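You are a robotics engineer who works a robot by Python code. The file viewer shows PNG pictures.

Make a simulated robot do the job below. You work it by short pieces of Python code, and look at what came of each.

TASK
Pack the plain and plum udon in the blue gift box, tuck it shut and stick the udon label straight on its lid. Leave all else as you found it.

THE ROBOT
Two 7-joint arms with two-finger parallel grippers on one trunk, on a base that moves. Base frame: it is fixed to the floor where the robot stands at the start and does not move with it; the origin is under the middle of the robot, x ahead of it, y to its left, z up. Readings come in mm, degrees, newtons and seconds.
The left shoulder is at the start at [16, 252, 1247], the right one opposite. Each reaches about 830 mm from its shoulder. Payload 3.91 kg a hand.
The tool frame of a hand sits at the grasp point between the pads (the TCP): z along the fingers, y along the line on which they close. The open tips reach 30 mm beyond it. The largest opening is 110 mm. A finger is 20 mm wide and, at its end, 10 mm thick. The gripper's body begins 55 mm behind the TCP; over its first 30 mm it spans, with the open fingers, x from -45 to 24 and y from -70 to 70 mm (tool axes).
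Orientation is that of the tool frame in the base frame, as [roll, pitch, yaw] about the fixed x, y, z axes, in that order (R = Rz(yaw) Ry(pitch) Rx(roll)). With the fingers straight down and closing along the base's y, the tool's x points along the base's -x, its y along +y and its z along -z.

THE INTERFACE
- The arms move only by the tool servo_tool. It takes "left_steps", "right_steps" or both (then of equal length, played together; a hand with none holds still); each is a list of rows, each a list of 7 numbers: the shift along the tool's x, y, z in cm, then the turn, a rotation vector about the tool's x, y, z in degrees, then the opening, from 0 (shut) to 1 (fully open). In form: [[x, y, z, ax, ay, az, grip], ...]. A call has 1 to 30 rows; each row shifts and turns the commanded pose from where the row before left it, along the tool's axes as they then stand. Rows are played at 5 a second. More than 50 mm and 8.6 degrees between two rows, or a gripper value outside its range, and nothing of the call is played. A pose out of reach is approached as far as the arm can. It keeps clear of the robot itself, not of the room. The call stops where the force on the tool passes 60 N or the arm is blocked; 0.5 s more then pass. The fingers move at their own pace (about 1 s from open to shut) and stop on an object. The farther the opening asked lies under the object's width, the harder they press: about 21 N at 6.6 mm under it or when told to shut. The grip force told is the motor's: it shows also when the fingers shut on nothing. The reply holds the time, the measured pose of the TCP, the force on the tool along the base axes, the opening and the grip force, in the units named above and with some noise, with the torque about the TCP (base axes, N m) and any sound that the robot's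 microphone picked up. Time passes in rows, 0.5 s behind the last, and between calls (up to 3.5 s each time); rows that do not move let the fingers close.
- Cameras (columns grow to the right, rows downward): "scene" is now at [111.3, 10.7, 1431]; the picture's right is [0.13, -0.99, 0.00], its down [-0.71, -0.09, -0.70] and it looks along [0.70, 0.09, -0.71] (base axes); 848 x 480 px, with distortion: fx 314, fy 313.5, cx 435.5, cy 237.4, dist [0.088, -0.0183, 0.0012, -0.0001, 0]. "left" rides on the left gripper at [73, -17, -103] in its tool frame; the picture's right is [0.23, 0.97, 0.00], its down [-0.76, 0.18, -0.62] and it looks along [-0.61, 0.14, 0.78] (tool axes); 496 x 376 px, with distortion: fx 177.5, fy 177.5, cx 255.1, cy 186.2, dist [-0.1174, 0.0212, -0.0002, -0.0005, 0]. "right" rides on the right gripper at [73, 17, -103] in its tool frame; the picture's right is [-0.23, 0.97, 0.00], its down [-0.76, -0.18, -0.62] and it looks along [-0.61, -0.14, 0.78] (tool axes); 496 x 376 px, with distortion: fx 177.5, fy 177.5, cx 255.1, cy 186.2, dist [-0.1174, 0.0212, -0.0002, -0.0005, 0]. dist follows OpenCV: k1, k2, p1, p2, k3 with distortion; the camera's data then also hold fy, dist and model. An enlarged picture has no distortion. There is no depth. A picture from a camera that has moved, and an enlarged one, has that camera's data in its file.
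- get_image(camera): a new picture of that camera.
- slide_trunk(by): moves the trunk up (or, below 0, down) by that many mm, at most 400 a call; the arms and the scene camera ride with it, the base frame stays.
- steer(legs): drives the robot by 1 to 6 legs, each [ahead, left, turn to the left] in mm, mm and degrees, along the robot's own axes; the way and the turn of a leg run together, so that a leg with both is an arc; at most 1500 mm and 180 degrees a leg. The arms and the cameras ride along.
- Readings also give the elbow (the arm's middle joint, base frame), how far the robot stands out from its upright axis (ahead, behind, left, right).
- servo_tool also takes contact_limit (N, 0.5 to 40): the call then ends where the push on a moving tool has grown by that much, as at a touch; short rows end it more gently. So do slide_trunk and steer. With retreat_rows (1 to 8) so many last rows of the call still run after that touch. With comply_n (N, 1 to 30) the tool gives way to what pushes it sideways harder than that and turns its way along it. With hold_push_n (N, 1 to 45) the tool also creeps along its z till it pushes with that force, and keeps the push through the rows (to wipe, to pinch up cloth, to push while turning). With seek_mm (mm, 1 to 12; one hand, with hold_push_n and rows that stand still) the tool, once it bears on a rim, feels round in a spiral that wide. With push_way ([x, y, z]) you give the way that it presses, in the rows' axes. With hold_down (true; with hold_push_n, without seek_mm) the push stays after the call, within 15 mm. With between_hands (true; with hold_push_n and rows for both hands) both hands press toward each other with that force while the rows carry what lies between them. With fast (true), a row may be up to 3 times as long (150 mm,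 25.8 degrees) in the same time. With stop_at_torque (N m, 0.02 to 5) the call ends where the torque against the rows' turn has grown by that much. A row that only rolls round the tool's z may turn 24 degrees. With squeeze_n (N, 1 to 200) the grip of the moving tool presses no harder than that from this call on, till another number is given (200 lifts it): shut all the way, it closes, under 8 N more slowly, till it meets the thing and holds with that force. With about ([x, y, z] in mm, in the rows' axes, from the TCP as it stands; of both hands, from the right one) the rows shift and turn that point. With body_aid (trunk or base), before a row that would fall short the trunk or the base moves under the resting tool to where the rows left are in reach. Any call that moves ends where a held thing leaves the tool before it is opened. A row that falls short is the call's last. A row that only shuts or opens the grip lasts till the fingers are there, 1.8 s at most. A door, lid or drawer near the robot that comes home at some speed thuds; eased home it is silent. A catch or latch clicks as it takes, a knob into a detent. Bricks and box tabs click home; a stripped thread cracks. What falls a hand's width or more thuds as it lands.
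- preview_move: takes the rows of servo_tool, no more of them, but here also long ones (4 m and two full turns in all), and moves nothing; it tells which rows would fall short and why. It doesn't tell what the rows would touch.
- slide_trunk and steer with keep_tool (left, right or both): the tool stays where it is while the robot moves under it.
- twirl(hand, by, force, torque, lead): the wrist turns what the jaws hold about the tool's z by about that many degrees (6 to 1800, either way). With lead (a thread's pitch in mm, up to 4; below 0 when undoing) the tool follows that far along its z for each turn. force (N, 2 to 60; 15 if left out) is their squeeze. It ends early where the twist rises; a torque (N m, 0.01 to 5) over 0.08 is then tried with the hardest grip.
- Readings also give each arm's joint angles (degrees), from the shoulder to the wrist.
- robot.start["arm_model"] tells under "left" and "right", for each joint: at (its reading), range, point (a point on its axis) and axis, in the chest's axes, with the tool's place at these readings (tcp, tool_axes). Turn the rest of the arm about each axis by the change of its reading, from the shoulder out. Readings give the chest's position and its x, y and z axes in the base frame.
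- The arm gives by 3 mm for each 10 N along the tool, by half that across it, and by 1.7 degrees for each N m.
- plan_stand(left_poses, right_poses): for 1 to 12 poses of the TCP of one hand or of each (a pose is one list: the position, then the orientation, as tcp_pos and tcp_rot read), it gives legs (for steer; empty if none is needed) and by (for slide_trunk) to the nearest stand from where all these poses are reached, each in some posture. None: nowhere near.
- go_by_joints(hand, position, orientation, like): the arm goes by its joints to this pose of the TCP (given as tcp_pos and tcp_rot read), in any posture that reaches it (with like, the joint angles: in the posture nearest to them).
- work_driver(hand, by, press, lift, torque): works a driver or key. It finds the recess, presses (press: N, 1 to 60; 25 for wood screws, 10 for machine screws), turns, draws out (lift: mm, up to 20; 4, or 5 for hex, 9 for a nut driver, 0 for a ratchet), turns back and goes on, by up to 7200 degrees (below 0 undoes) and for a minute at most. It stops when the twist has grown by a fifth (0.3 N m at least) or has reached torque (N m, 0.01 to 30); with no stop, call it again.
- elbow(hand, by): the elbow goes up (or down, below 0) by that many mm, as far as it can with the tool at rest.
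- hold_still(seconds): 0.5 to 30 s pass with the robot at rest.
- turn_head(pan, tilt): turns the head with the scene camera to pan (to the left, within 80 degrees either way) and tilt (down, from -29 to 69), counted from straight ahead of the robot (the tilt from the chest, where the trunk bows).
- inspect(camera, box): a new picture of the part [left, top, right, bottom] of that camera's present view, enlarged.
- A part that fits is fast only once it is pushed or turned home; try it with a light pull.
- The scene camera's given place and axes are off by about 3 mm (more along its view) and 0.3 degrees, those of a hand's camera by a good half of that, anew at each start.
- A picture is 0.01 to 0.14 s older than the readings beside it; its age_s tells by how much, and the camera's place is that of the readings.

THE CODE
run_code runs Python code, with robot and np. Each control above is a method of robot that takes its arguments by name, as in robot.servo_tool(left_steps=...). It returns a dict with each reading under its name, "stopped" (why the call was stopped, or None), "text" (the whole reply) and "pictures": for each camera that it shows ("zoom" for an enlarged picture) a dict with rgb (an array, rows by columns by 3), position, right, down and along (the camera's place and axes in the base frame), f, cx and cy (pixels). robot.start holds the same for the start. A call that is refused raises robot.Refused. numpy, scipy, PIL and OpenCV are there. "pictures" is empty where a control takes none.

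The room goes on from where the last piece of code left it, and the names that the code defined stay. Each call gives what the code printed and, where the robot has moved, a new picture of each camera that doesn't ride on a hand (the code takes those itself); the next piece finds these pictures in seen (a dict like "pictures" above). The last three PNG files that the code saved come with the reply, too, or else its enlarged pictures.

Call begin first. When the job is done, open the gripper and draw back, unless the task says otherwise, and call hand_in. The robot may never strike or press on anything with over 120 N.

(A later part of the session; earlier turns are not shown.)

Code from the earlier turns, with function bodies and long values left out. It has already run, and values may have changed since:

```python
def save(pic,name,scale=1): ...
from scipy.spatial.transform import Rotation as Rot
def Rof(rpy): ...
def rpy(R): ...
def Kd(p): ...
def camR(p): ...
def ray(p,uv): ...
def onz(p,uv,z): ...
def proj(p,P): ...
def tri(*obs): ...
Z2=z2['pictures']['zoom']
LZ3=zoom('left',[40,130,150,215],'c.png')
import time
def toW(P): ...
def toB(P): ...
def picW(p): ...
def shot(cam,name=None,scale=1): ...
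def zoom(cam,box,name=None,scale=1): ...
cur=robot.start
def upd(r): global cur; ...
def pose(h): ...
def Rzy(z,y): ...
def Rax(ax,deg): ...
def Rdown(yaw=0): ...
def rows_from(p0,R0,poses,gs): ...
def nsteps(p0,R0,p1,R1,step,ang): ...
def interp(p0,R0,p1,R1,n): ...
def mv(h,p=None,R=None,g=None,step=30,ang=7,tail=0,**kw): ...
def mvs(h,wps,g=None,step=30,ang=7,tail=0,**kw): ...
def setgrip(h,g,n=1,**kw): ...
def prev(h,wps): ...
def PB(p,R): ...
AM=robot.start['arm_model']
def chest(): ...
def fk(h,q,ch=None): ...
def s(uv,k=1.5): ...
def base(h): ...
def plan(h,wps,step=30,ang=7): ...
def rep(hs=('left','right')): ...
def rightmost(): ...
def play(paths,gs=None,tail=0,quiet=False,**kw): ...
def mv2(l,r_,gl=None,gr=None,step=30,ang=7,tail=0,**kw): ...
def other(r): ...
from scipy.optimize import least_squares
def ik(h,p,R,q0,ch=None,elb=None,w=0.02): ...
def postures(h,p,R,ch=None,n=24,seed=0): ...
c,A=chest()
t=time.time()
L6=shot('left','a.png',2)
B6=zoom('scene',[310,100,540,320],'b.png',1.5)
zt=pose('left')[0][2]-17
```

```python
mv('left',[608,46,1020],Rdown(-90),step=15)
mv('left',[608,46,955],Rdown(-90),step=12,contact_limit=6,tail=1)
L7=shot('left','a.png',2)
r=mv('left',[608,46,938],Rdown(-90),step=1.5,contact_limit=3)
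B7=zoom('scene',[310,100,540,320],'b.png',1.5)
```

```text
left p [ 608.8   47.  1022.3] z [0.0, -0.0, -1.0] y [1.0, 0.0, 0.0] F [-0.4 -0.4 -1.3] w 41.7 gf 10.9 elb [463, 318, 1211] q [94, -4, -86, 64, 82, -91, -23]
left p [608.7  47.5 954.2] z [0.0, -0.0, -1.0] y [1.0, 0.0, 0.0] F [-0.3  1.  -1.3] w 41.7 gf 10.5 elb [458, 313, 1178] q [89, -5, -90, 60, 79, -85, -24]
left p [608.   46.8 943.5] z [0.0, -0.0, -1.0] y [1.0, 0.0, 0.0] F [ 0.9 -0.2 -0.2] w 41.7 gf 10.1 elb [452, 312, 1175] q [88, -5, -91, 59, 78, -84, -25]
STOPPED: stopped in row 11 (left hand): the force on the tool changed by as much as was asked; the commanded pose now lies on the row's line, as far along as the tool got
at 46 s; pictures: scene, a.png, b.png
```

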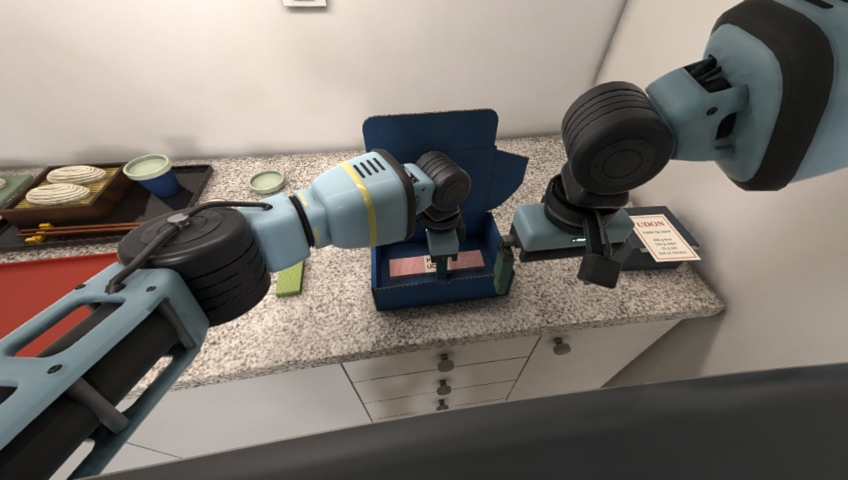

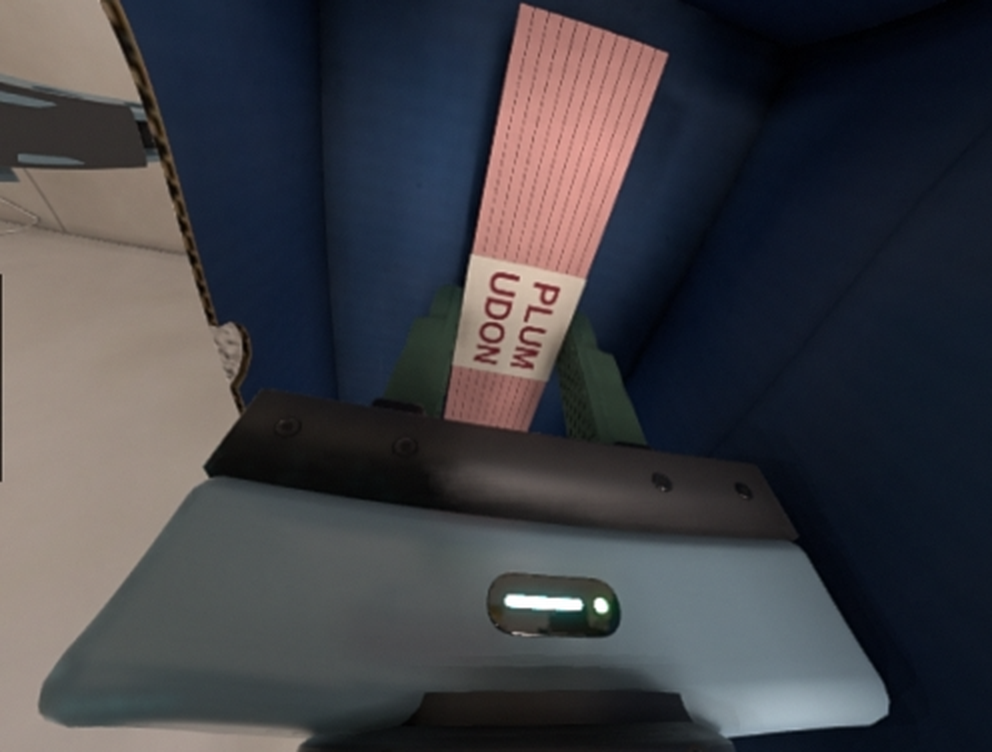

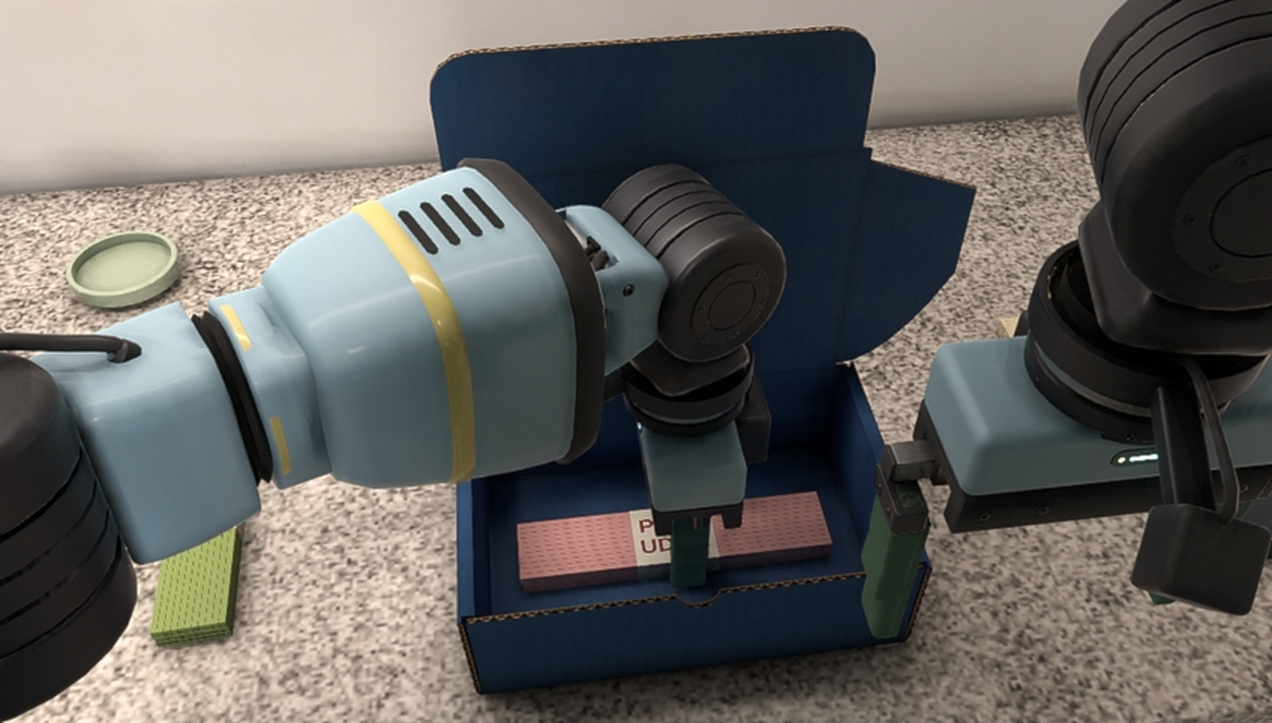

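```python
setgrip('left',0.5,n=2)
mv('left',[608,47,972],Rdown(-90),step=10)
mv('left',[568,50,972],Rdown(-90),step=15,g=0.0,tail=5)
mv('left',[568,50,948],Rdown(-90),step=6,contact_limit=4)
mv('left',[610,50,948],Rdown(-90),step=4,contact_limit=5)
mv('left',[600,50,950],Rdown(-90),step=6)
mv('left',[590,50,1050],Rdown(-90),step=20)
mv('left',[520,260,1080],Rdown(-45),step=30)
B8=zoom('scene',[310,100,540,320],'b.png',1.5)
```

```text
left p [608.   46.8 943.5] z [0.0, 0.0, -1.0] y [1.0, -0.0, -0.0] Fm [0.3 0.1 0. ] w 54.8 gf 0.0 elb [452, 312, 1175] q [88, -5, -91, 59, 78, -84, -25]
left p [608.3  47.3 972. ] z [0.0, 0.0, -1.0] y [1.0, -0.0, -0.0] F [-0.3  0.3 -0.6] w 54.8 gf 0.1 elb [456, 316, 1185] q [90, -4, -89, 61, 80, -87, -24]
left p [568.4  50.1 972. ] z [0.0, -0.0, -1.0] y [1.0, 0.0, 0.0] Fm [-0.3 -0.1  0.2] w 19.2 gf 0.0 elb [462, 338, 1178] q [89, 0, -89, 74, 78, -88, -15]
left p [569.   50.1 947.6] z [0.0, -0.0, -1.0] y [1.0, 0.0, 0.0] F [ 0.  -0.2  0.6] w 0.0 gf 3.1 elb [456, 335, 1164] q [87, -1, -90, 72, 76, -86, -16]
left p [608.8  49.7 948.4] z [0.0, -0.0, -1.0] y [1.0, 0.0, 0.0] F [-0.7  0.1  0.9] w 0.0 gf 3.2 elb [457, 315, 1173] q [88, -4, -90, 60, 78, -85, -25]
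left p [600.5  50.7 950.4] z [0.0, -0.0, -1.0] y [1.0, 0.0, 0.0] F [-0.9 -0.3  0.6] w 0.0 gf 3.4 elb [457, 319, 1174] q [88, -3, -90, 63, 78, -85, -23]
left p [ 591.3   50.5 1050.5] z [0.0, -0.0, -1.0] y [1.0, 0.0, 0.0] F [ 0.4 -1.   0.2] w 0.0 gf 3.3 elb [467, 331, 1217] q [96, -1, -84, 70, 84, -94, -18]
left p [ 519.4  261.5 1079.2] z [0.0, -0.01, -1.0] y [0.71, 0.71, -0.0] F [-0.6 -0.8  0.8] w 0.0 gf 3.5 elb [417, 549, 1223] q [95, 38, -79, 114, 88, -98, 31]
at 58 s; pictures: scene, b.png
```

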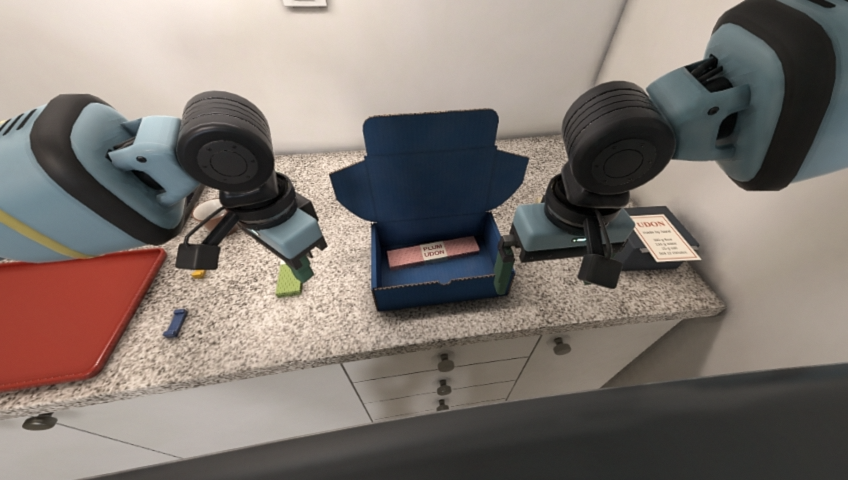

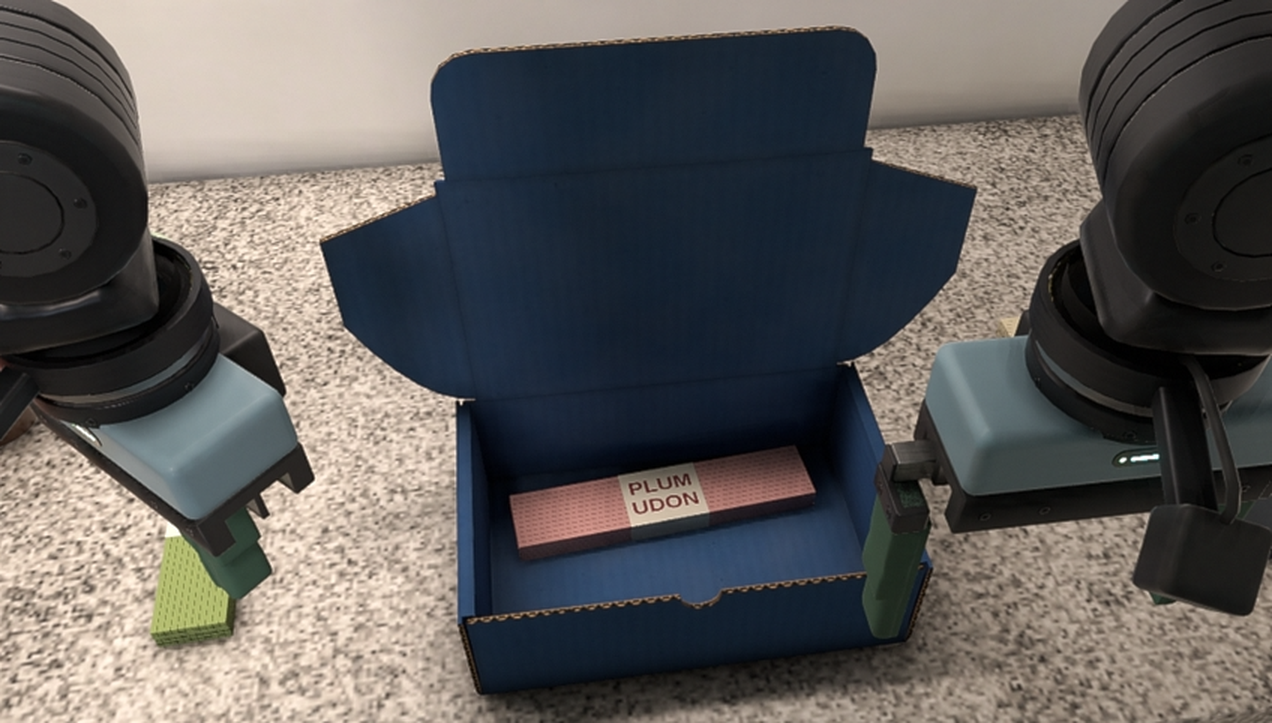

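```python
C=[onz(B8,s(uv),927) for uv in [(510,495),(518,547),(795,446),(815,493)]]
for c_ in C: print(c_)
```

```text
[649.8 147.5 927. ]
[608.8 144.4 927. ]
[664.8 -37.  927. ]
[624.3 -40.5 927. ]
at 58 s; pictures: none, as the robot has not moved
```

```python
mv('left',[585,118,1050],Rdown(-90),step=30)
mv('left',[592,118,948],Rdown(-90),step=15,contact_limit=5)
mv('left',[613,118,948],Rdown(-90),step=3,contact_limit=5,tail=1)
mv('left',[600,118,950],Rdown(-90),step=6)
mv('left',[590,118,1050],Rdown(-90),step=20)
mv('left',[470,290,1080],Rdown(-45),step=30)
B8=zoom('scene',[310,100,540,320],'b.png',1.5)
```

```text
left p [ 585.4  118.1 1050.6] z [-0.0, -0.0, -1.0] y [1.0, 0.0, -0.0] F [-0.2 -0.2 -0.1] w 0.0 gf 3.1 elb [467, 405, 1217] q [95, 10, -84, 83, 84, -94, -17]
left p [592.1 120.3 948.7] z [-0.0, -0.0, -1.0] y [1.0, 0.0, -0.0] F [-0.4 -0.3 -0.4] w 0.0 gf 3.2 elb [456, 397, 1170] q [87, 10, -90, 78, 77, -85, -20]
left p [612.8 119.2 947. ] z [-0.0, -0.0, -1.0] y [1.0, 0.0, -0.0] F [0.7 0.3 0.6] w 0.0 gf 3.5 elb [458, 382, 1170] q [87, 7, -89, 72, 78, -85, -25]
left p [600.6 119.6 949.7] z [-0.0, -0.0, -1.0] y [1.0, 0.0, -0.0] F [-0.1 -1.   0.4] w 0.0 gf 3.5 elb [457, 391, 1168] q [87, 9, -89, 76, 77, -86, -22]
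left p [ 589.2  118.4 1050.1] z [-0.0, -0.0, -1.0] y [1.0, 0.0, -0.0] F [-0.3 -0.9  1.3] w 0.0 gf 2.9 elb [466, 400, 1219] q [95, 10, -84, 82, 84, -94, -18]
left p [ 467.8  292.5 1080.2] z [0.0, 0.0, -1.0] y [0.71, 0.71, 0.0] F [-0.2 -0.5  0.2] w 0.0 gf 3.4 elb [391, 584, 1223] q [94, 45, -78, 126, 90, -99, 36]
at 71 s; pictures: scene, b.png
```

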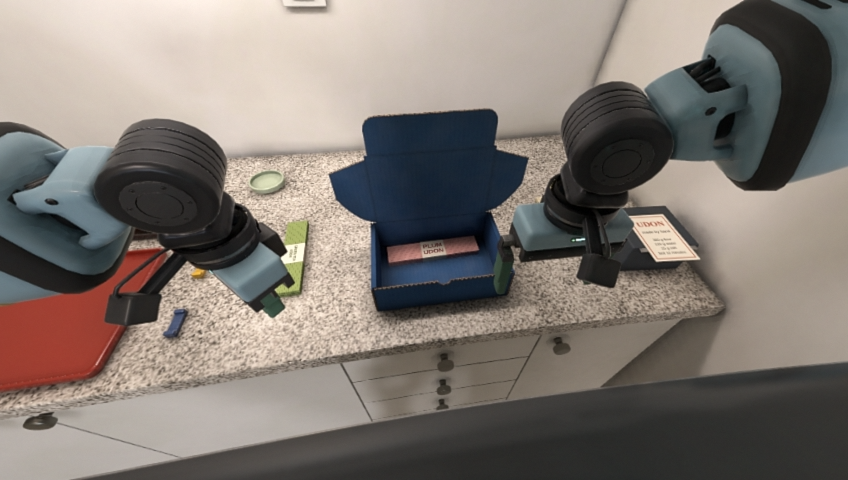

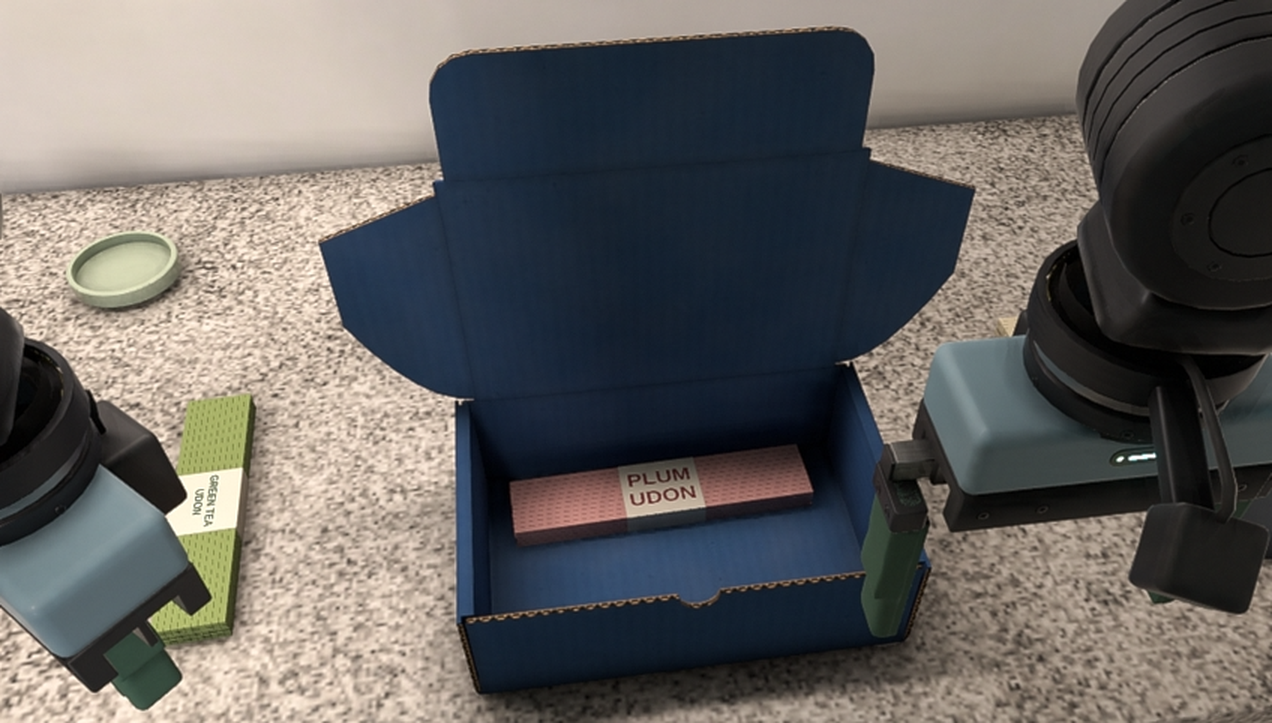

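```python
other(robot.steer(legs=[[85,70,0]]));rep();print(rightmost(),toW([*cur['robot x, y, heading'][:2],0]))
upd(robot.turn_head(pan=-25,tilt=48))
for q,y in (([550,-80,1100],-10),([580,-150,1100],-25),([620,-220,1100],-45),([680,-280,1090],-70),([740,-300,1070],-90)):
    mv('right',q,Rdown(y),g=0.65);print(rightmost())
    if rightmost()<-415:break
R1=shot('right','a.png',2)
```

```text
left p [ 552.2  360.7 1079.8] z [0.0, 0.0, -1.0] y [0.71, 0.71, 0.0] F [-0.1 -0.7  0.2] w 0.0 gf 3.3 elb [472, 656, 1223] q [94, 45, -78, 126, 90, -99, 36]
right p [ 530.3    0.6 1099.4] z [0.0, -0.0, -1.0] y [0.0, 1.0, -0.0] F [ 0.4 -0.6  0. ] w 110.0 gf 0.0 elb [430, -266, 1403] q [140, 42, -127, 131, 108, -67, 75]
-346.53137233338964 [201.9 188.5   0. ]
right p [ 549.2  -80.3 1098.9] z [-0.0, 0.01, -1.0] y [0.17, 0.99, 0.01] F [-0.7 -1.1 -0.5] w 72.1 gf 0.1 elb [381, -333, 1350] q [138, 58, -125, 128, 104, -77, 72]
-408.3744079673992
right p [ 580.1 -149.1 1099.4] z [0.0, 0.0, -1.0] y [0.42, 0.91, 0.0] F [-0.6  0.7  0.7] w 72.1 gf 0.1 elb [353, -358, 1320] q [135, 67, -123, 119, 101, -83, 73]
!! rightmost -434.3744079673992
-434.3744079673992
at 77 s; pictures: scene, a.png
```

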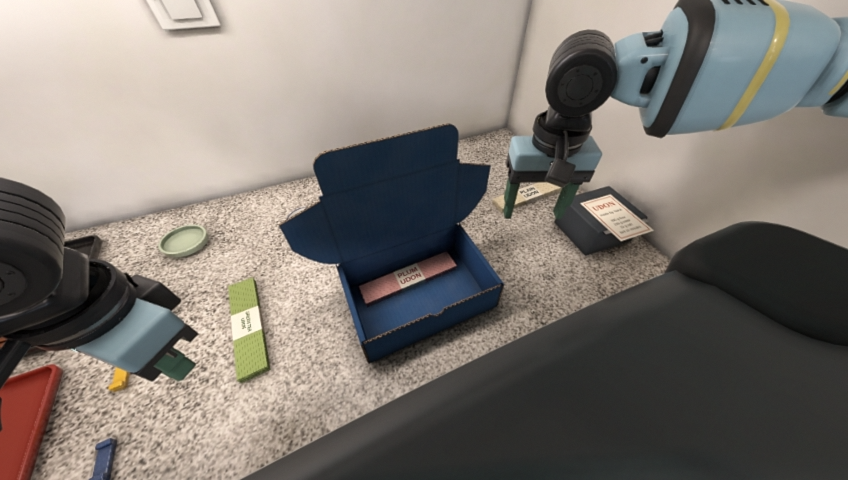

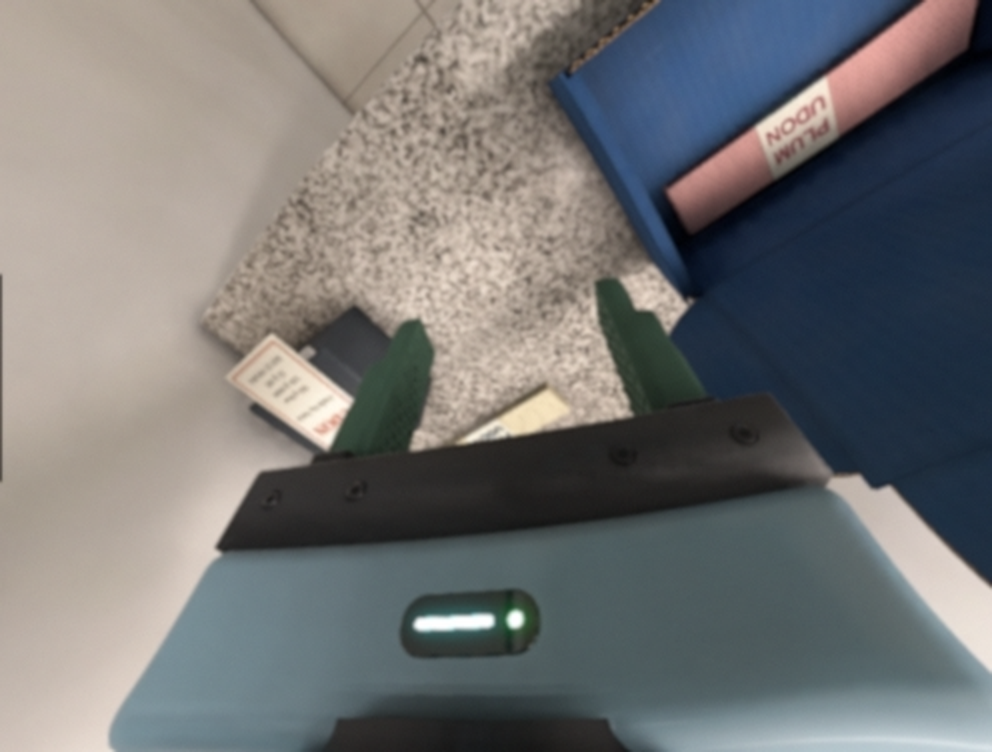

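```python
other(robot.steer(legs=[[0,40,0]]));print(rightmost(),toW([*cur['robot x, y, heading'][:2],0]))
for q,y in (([600,-165,1100],-30),([630,-220,1100],-45),([680,-270,1090],-70),([745,-305,1050],-90)):
    mv('right',q,Rdown(y),g=0.65);print(rightmost())
    if rightmost()<-430:break
R1=shot('right','a.png',2)
B9=zoom('scene',[470,150,670,270],'b.png',1.5)
```

```text
-392.9560620707227 [201.6 229.    0. ]
right p [ 599.4 -165.8 1097.9] z [-0.0, 0.0, -1.0] y [0.5, 0.87, -0.0] F [ 0.8 -0.2 -0.6] w 72.1 gf 0.0 elb [341, -329, 1311] q [134, 70, -123, 111, 100, -86, 67]
-401.82911613576664
right p [ 630.7 -220.9 1101. ] z [0.0, 0.0, -1.0] y [0.71, 0.71, 0.0] F [ 0.3 -0.2  0.1] w 72.1 gf 0.0 elb [341, -331, 1305] q [132, 70, -122, 99, 100, -86, 71]
-398.82911613576664
right p [ 680.  -269.7 1090.7] z [0.0, 0.01, -1.0] y [0.94, 0.34, 0.0] F [-0.3  0.1  0.7] w 72.1 gf 0.1 elb [375, -310, 1308] q [126, 64, -121, 81, 102, -84, 83]
-380.8614253037405
right p [ 745.  -305.1 1049.7] z [0.0, -0.0, -1.0] y [1.0, 0.0, -0.0] F [-0.6  0.  -0.2] w 72.1 gf 0.1 elb [443, -267, 1283] q [114, 52, -119, 53, 108, -80, 88]
-358.82911613576664
at 82 s; pictures: scene, a.png, b.png
```

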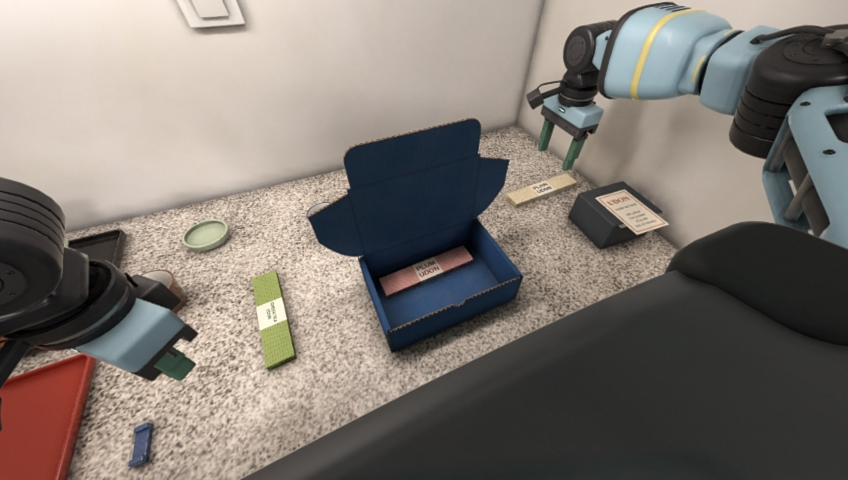

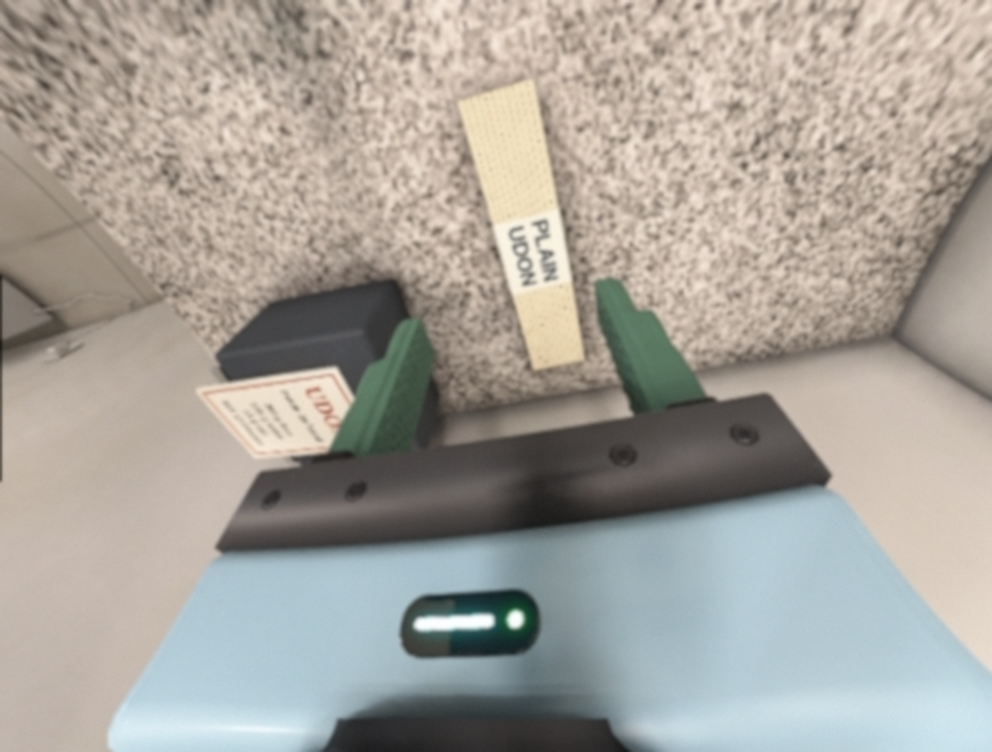

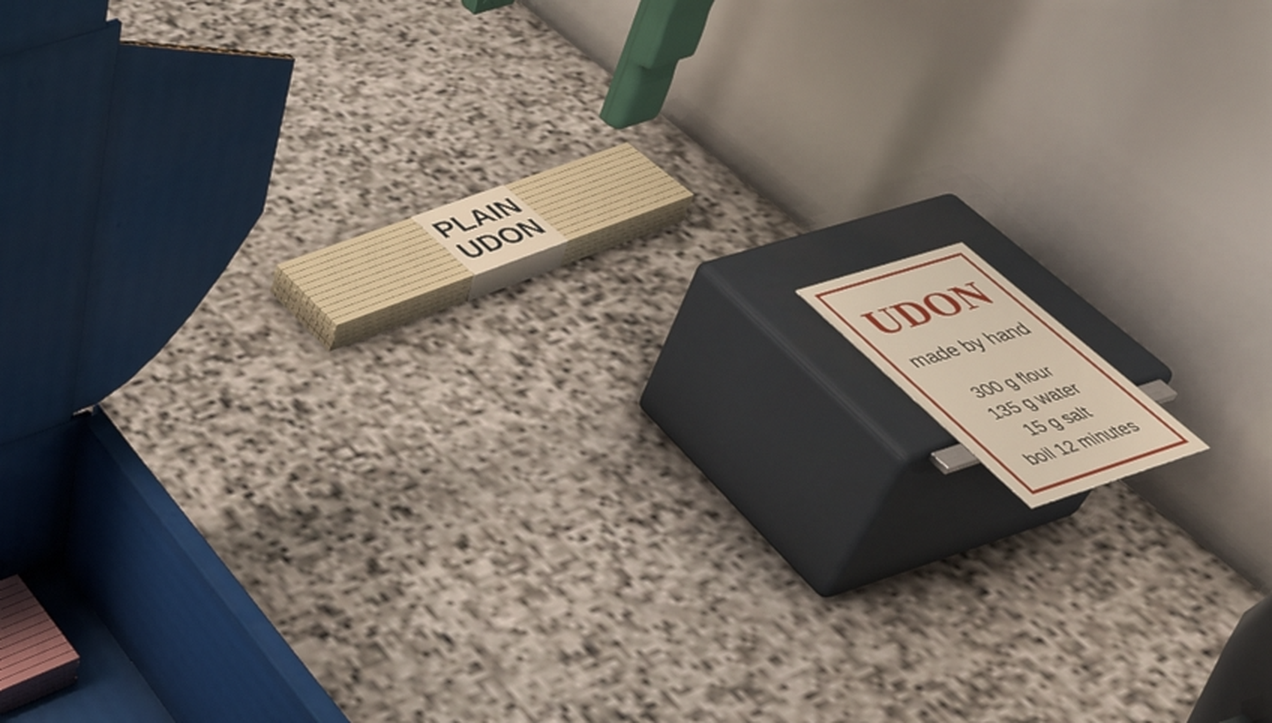

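```python
for n,a,b in [('NL',(459,102),(337,326)),('FL',(533,80),(277,268)),('NR',(533,370),(692,196)),('FR',(585,359),(628,143))]:
    print(n,onz(R1,s(a,2),924),onz(B9,s(b),924),tri((R1,s(a,2)),(B9,s(b))))
Z2w=picW(Z2);LZ3w=picW(LZ3)
print('lab TL',tri((R1,s((337,366),2)),(B9,s((796,291))),(Z2w,(438,168))))
print('lab BL',tri((R1,s((196,388),2)),(B9,s((1031,507))),(Z2w,(515,319))))
print('lab TR',tri((B9,s((962,242))),(Z2w,(577,157))))
print('lab BR',tri((B9,s((1210,448))),(LZ3w,(56,112))))
for uv in [(796,291),(962,242),(1031,507),(1210,448),(932,456),(946,468),(1175,393)]: print(onz(B9,s(uv),990))
for uv in [(640,403),(823,597)]: print(onz(B9,s(uv),910))
print('wall',onz(R1,s((440,415),2),910),onz(R1,s((893,335),2),910),onz(B9,s((1260,590)),910),onz(B9,s((800,215)),910))
```

```text
NL [ 735.2 -223.4  924. ] [ 729.3 -215.3  924. ] (array([ 735. , -222.3,  916.4]), [1.0, 1.0])
FL [ 775.9 -222.6  924. ] [ 768.8 -213.5  924. ] (array([ 777. , -221.7,  914.5]), [0.8, 0.8])
NR [ 738.2 -411.9  924. ] [ 733.9 -398.6  924. ] (array([ 739.3, -410.8,  918.8]), [4.2, 4.2])
FR [ 781.1 -410.4  924. ] [ 774.5 -398.8  924. ] (array([ 782.8, -413.1,  915.7]), [3.2, 3.2])
lab TL (array([ 628. , -331.6,  981. ]), [4.0, 2.8, 1.3])
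lab BL (array([ 515.5, -323.8,  981.2]), [4.5, 3.0, 1.6])
lab TR (array([ 626. , -408.5,  976.8]), [0.5, 0.5])
lab BR (array([ 505.6, -375.5,  999.7]), [4.6, 4.6])
[ 620.8 -317.   990. ]
[ 616.  -390.1  990. ]
[ 511.4 -309.4  990. ]
[ 505.9 -382.2  990. ]
[ 541.  -298.4  990. ]
[ 535.2 -298.3  990. ]
[ 528.7 -393.5  990. ]
[ 654.1 -307.8  910. ]
[ 549.1 -300.2  910. ]
wall [ 638.3 -456.8  910. ] [1069.4 -458.7  910. ] [ 485.8 -443.4  910. ] [ 716.1 -448.1  910. ]
at 82 s; pictures: none, as the robot has not moved
```

```python
prev('right',[([757,-316,990],Rdown(-88.8)),([757,-316,941],None)])
mv('right',[757,-316,965],Rdown(-88.8),step=20,tail=2)
R2=shot('right','a.png',2)
R2z=zoom('right',[200,0,330,215],'b.png',2)
```

```text
every row is in reach
right p [ 757.  -316.4  964.3] z [-0.0, -0.0, -1.0] y [1.0, 0.02, -0.0] Fm [0.4 0.1 0. ] w 72.1 gf 0.0 elb [470, -244, 1236] q [101, 46, -118, 40, 112, -73, 80]
at 84 s; pictures: scene, a.png, b.png
```

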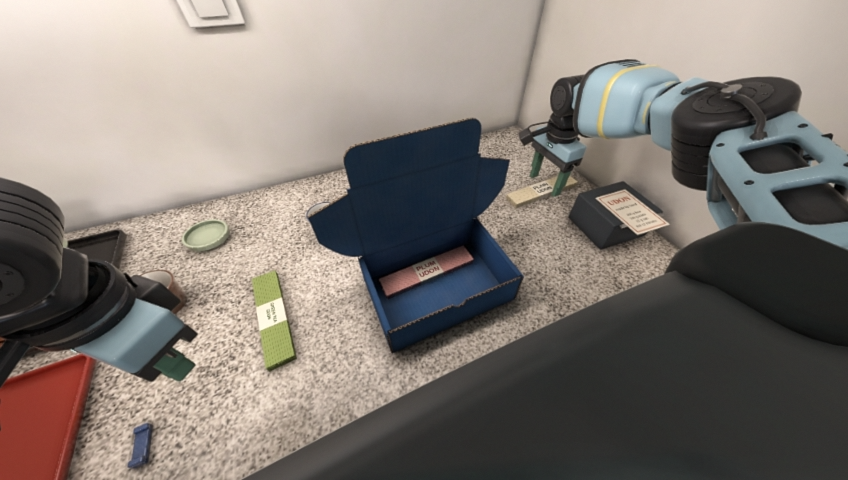

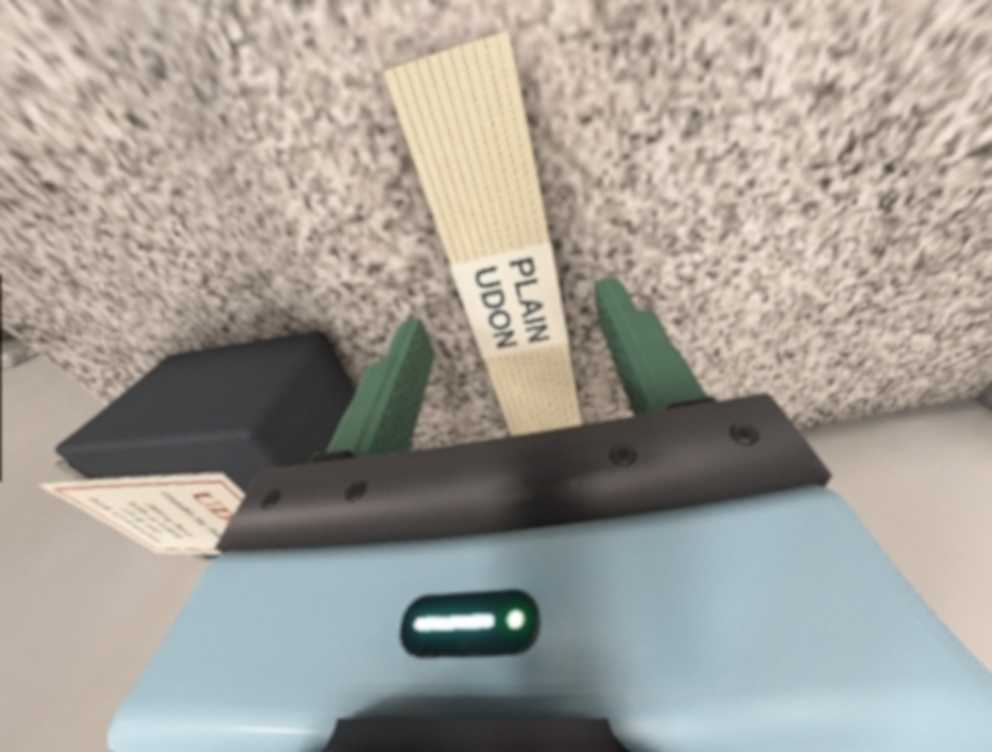

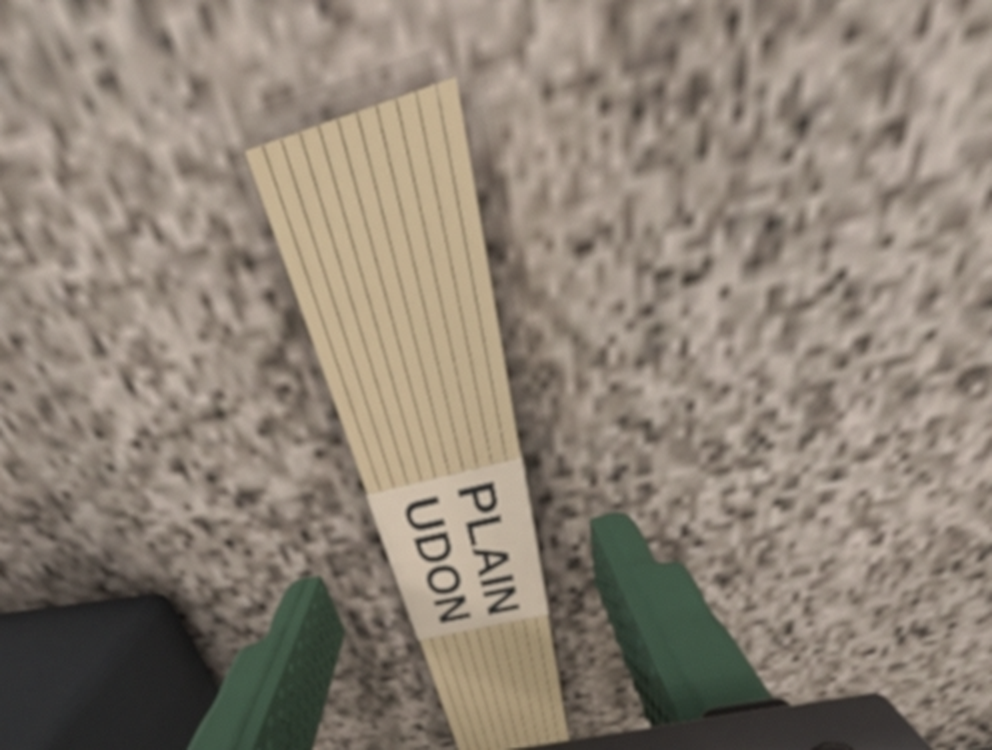

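```python
C=[onz(R2z,s(uv,2),924) for uv in [(246,153),(458,77),(367,495),(522,459),(421,640),(549,615)]]
for c_ in C: print(c_)
cen=np.mean(C[2:],0);print(cen)
mv('right',[cen[0],cen[1],948],Rdown(-88.8),step=8)
mv('right',[cen[0],cen[1],934],Rdown(-88.8),step=1.5,contact_limit=4)
p,R=pose('right')
mv('right',p+[0,0,1],Rdown(-88.8),step=1.5)
setgrip('right',0.0,squeeze_n=10)
setgrip('right',0.0,n=3)
p,R=pose('right')
mv('right',p+[0,0,25],None,step=6,tail=2)
R3=shot('right','a.png',2)
```

```text
[ 734.1 -224.   924. ]
[ 776.6 -222.8  924. ]
[ 735.6 -294.3  924. ]
[ 778.3 -293.6  924. ]
[ 737.5 -344.9  924. ]
[ 779.8 -343.9  924. ]
[ 757.8 -319.2  924. ]
right p [ 759.9 -317.7  947.6] z [-0.0, -0.0, -1.0] y [1.0, 0.02, -0.0] F [ 0.1 -0.3  0.4] w 72.1 gf 0.2 elb [476, -234, 1220] q [98, 44, -116, 36, 113, -72, 78]
right p [ 759.5 -319.8  939.7] z [-0.0, -0.0, -1.0] y [1.0, 0.02, -0.0] F [-0.5 -0.2  0.2] w 72.1 gf 0.1 elb [476, -231, 1217] q [97, 43, -116, 34, 113, -72, 77]
STOPPED: stopped in row 8 (right hand): the force on the tool changed by as much as was asked; the commanded pose now lies on the row's line, as far along as the tool got
right p [ 759.5 -319.9  939.7] z [-0.0, 0.0, -1.0] y [1.0, 0.03, -0.0] F [ 0.2  0.8 -1.1] w 72.1 gf 0.1 elb [476, -231, 1217] q [97, 43, -116, 34, 112, -72, 77]
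right p [ 759.6 -319.9  939.8] z [-0.0, 0.0, -1.0] y [1.0, 0.03, -0.0] Fm [-0.   0.   0.3] w 42.2 gf 8.3 elb [476, -231, 1217] q [97, 43, -116, 34, 112, -72, 77]
right p [ 759.6 -319.9  939.8] z [-0.0, 0.0, -1.0] y [1.0, 0.03, -0.0] Fm [-0.1  0.1  0.2] w 42.1 gf 10.9 elb [476, -231, 1217] q [97, 43, -116, 34, 112, -72, 77]
right p [ 759.  -320.6  964.5] z [-0.0, 0.0, -1.0] y [1.0, 0.03, -0.0] Fm [-0.  -0.4 -1.4] w 42.1 gf 10.1 elb [468, -240, 1230] q [100, 45, -116, 38, 111, -74, 78]
at 92 s; pictures: scene, a.png
```

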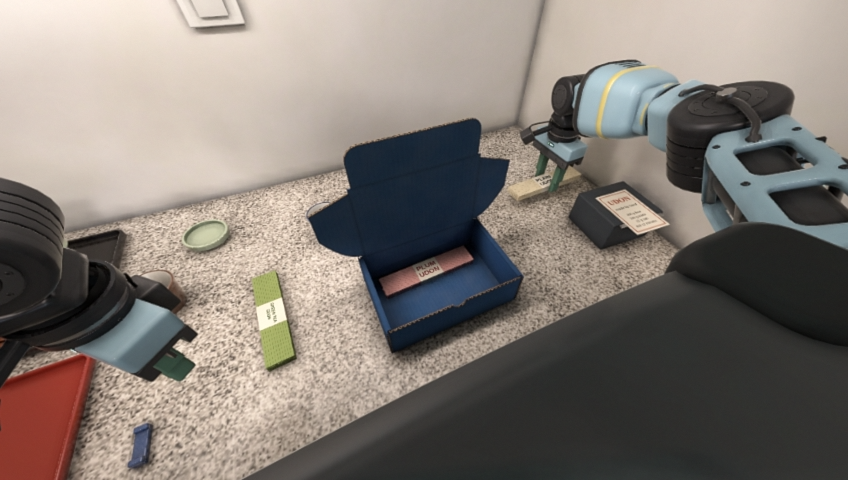

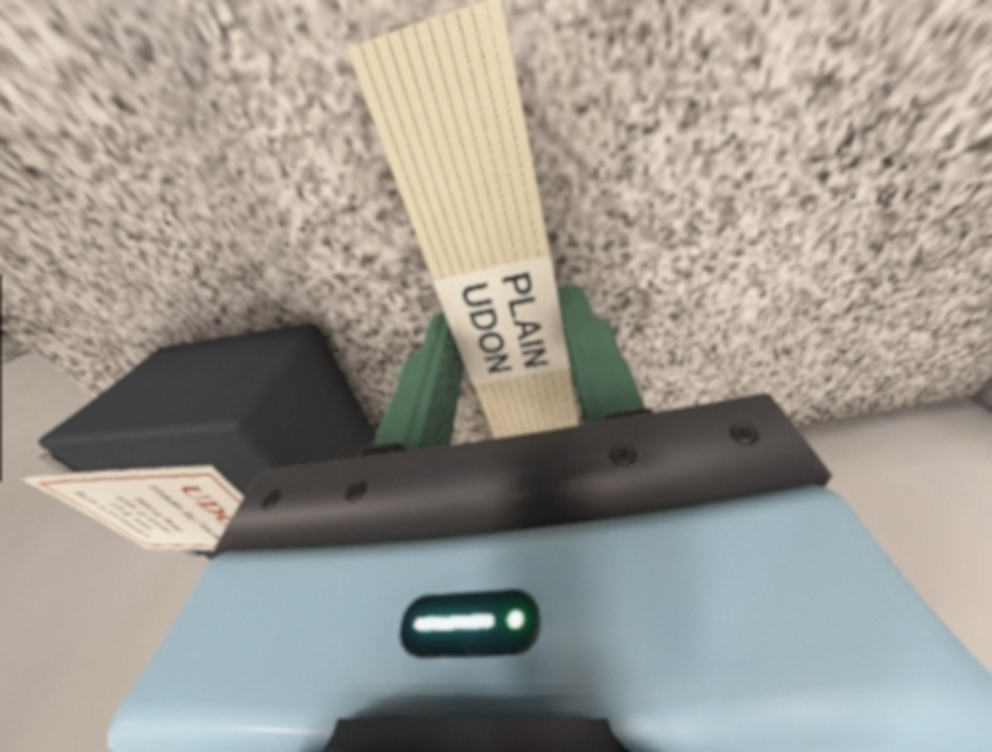

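```python
for q in ([750,-310,1060],[680,-285,1060],[610,-250,1060],[580,-170,1060],[580,-60,1055],[582,50,1045]):
    r=mv('right',q,Rdown(-90),step=22)
    if rightmost()<-435 or r['stopped']:break
upd(robot.turn_head(pan=-22,tilt=52))
R4=shot('right','a.png',2)
B10=zoom('scene',[330,120,560,350],'b.png',1.5)
```

```text
right p [ 750.1 -311.1 1059.1] z [-0.0, 0.0, -1.0] y [1.0, -0.0, -0.0] F [ 0.6 -0.6 -1.2] w 42.1 gf 10.8 elb [444, -263, 1282] q [113, 51, -117, 50, 107, -82, 86]
right p [ 679.2 -284.8 1060.7] z [-0.0, 0.0, -1.0] y [1.0, -0.0, -0.0] F [-0.1  0.3 -1.3] w 42.1 gf 10.7 elb [375, -312, 1289] q [122, 65, -120, 80, 100, -81, 101]
right p [ 609.4 -248.8 1059.5] z [-0.0, 0.0, -1.0] y [1.0, -0.0, -0.0] F [ 0.9  0.8 -1. ] w 42.1 gf 10.8 elb [314, -340, 1278] q [125, 77, -118, 101, 94, -84, 113]
right p [ 578.7 -170.  1058.9] z [-0.0, -0.0, -1.0] y [1.0, -0.0, -0.0] F [-0.2  0.2 -1.3] w 42.1 gf 10.2 elb [323, -338, 1282] q [129, 75, -121, 117, 94, -83, 129]
right p [ 577.5  -60.4 1051.6] z [-0.0, -0.0, -1.0] y [1.0, -0.0, -0.0] F [ 0.9 -1.  -1.4] w 42.1 gf 10.4 elb [392, -302, 1308] q [124, 60, -118, 122, 95, -78, 148]
right p [ 580.3   49.6 1044. ] z [-0.0, 0.0, -1.0] y [1.0, -0.0, -0.0] F [ 0.3  0.4 -1.8] w 42.1 gf 10.6 elb [470, -225, 1320] q [120, 42, -115, 120, 96, -72, 165]
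at 101 s; pictures: scene, a.png, b.png
```

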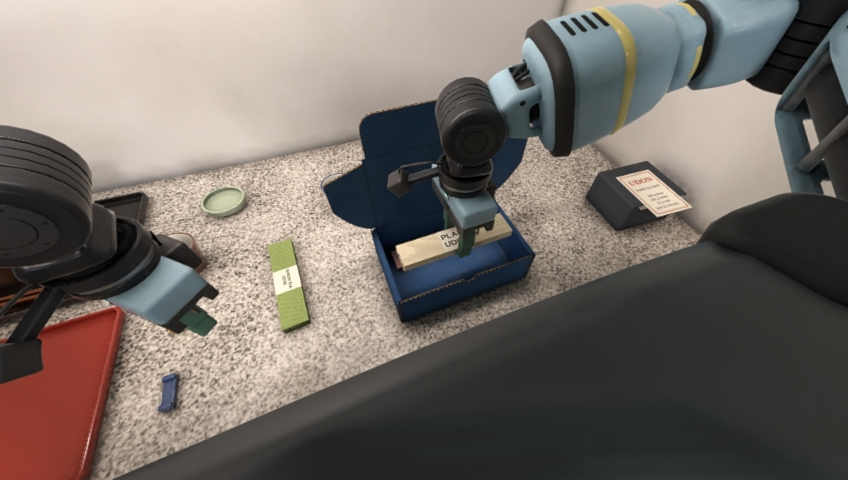

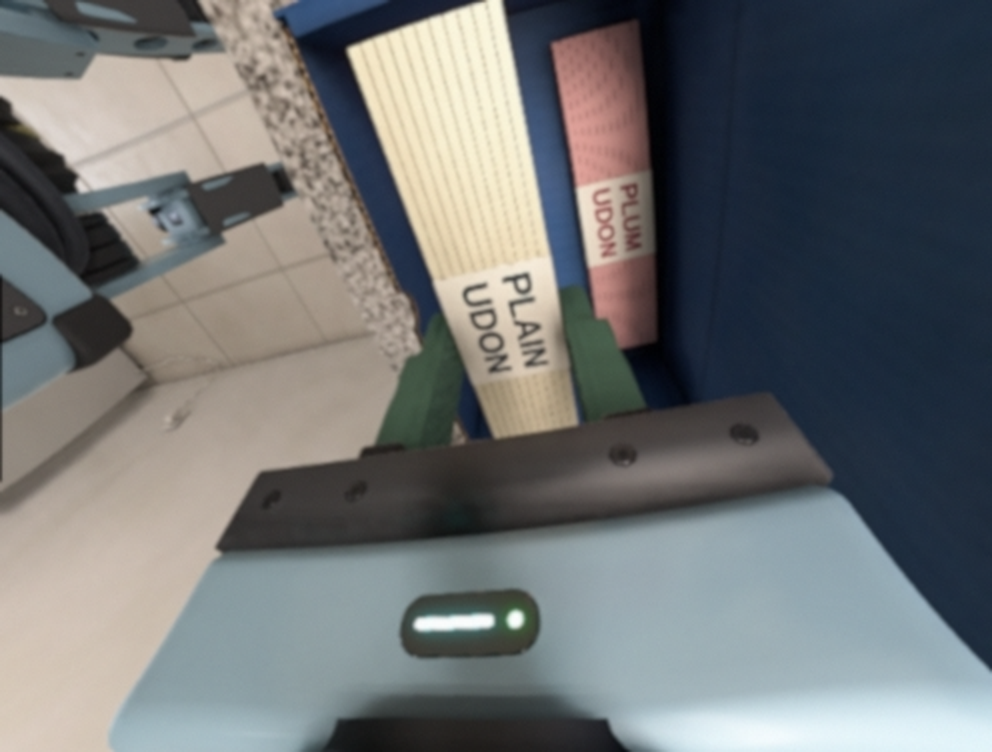

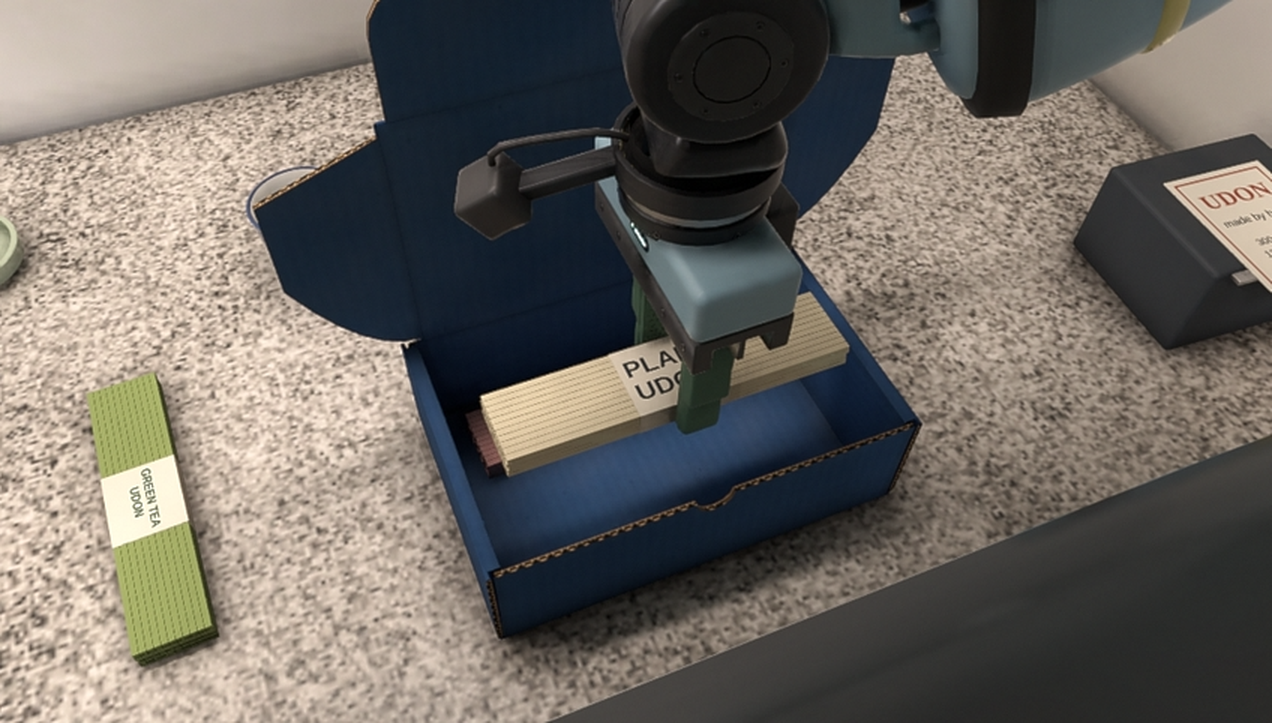

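```python
zt=pose('right')[0][2]-16
for uv in [(481,396),(507,462),(812,293),(849,349)]: print('pack',onz(B10,s(uv),zt))
for uv in [(552,44),(638,20),(657,343)]: print('plum',onz(R4,s(uv,2),927))
print('pack R4',onz(R4,s((348,48),2),zt),'box FL',onz(R4,s((277,17),2),982))
for uv in [(491,572),(920,421),(406,345)]: print('box',onz(B10,s(uv),982))
prev('right',[([582,49,943],Rdown(-90))])
mv('right',[582,49,956],Rdown(-90),step=12,contact_limit=5,tail=1)
R5=shot('right','a.png',2)
```

```text
pack [ 595.   147.7 1027.1]
pack [ 553.8  148.1 1027.1]
pack [ 593.9  -36.9 1027.1]
pack [ 552.9  -35.4 1027.1]
plum [621.2 145.5 927. ]
plum [663.2 147.1 927. ]
plum [670.4 -45.4 927. ]
pack R4 [ 556.3  148.  1027.1] box FL [520.8 173.  982. ]
box [525.8 169.3 982. ]
box [523.9 -72.  982. ]
box [679.2 170.4 982. ]
every row is in reach
right p [581.4  49.5 955.1] z [-0.0, 0.0, -1.0] y [1.0, -0.0, -0.0] F [-0.9 -0.  -1.6] w 42.1 gf 10.4 elb [487, -216, 1281] q [111, 39, -121, 118, 85, -65, 167]
at 105 s; pictures: scene, a.png
```

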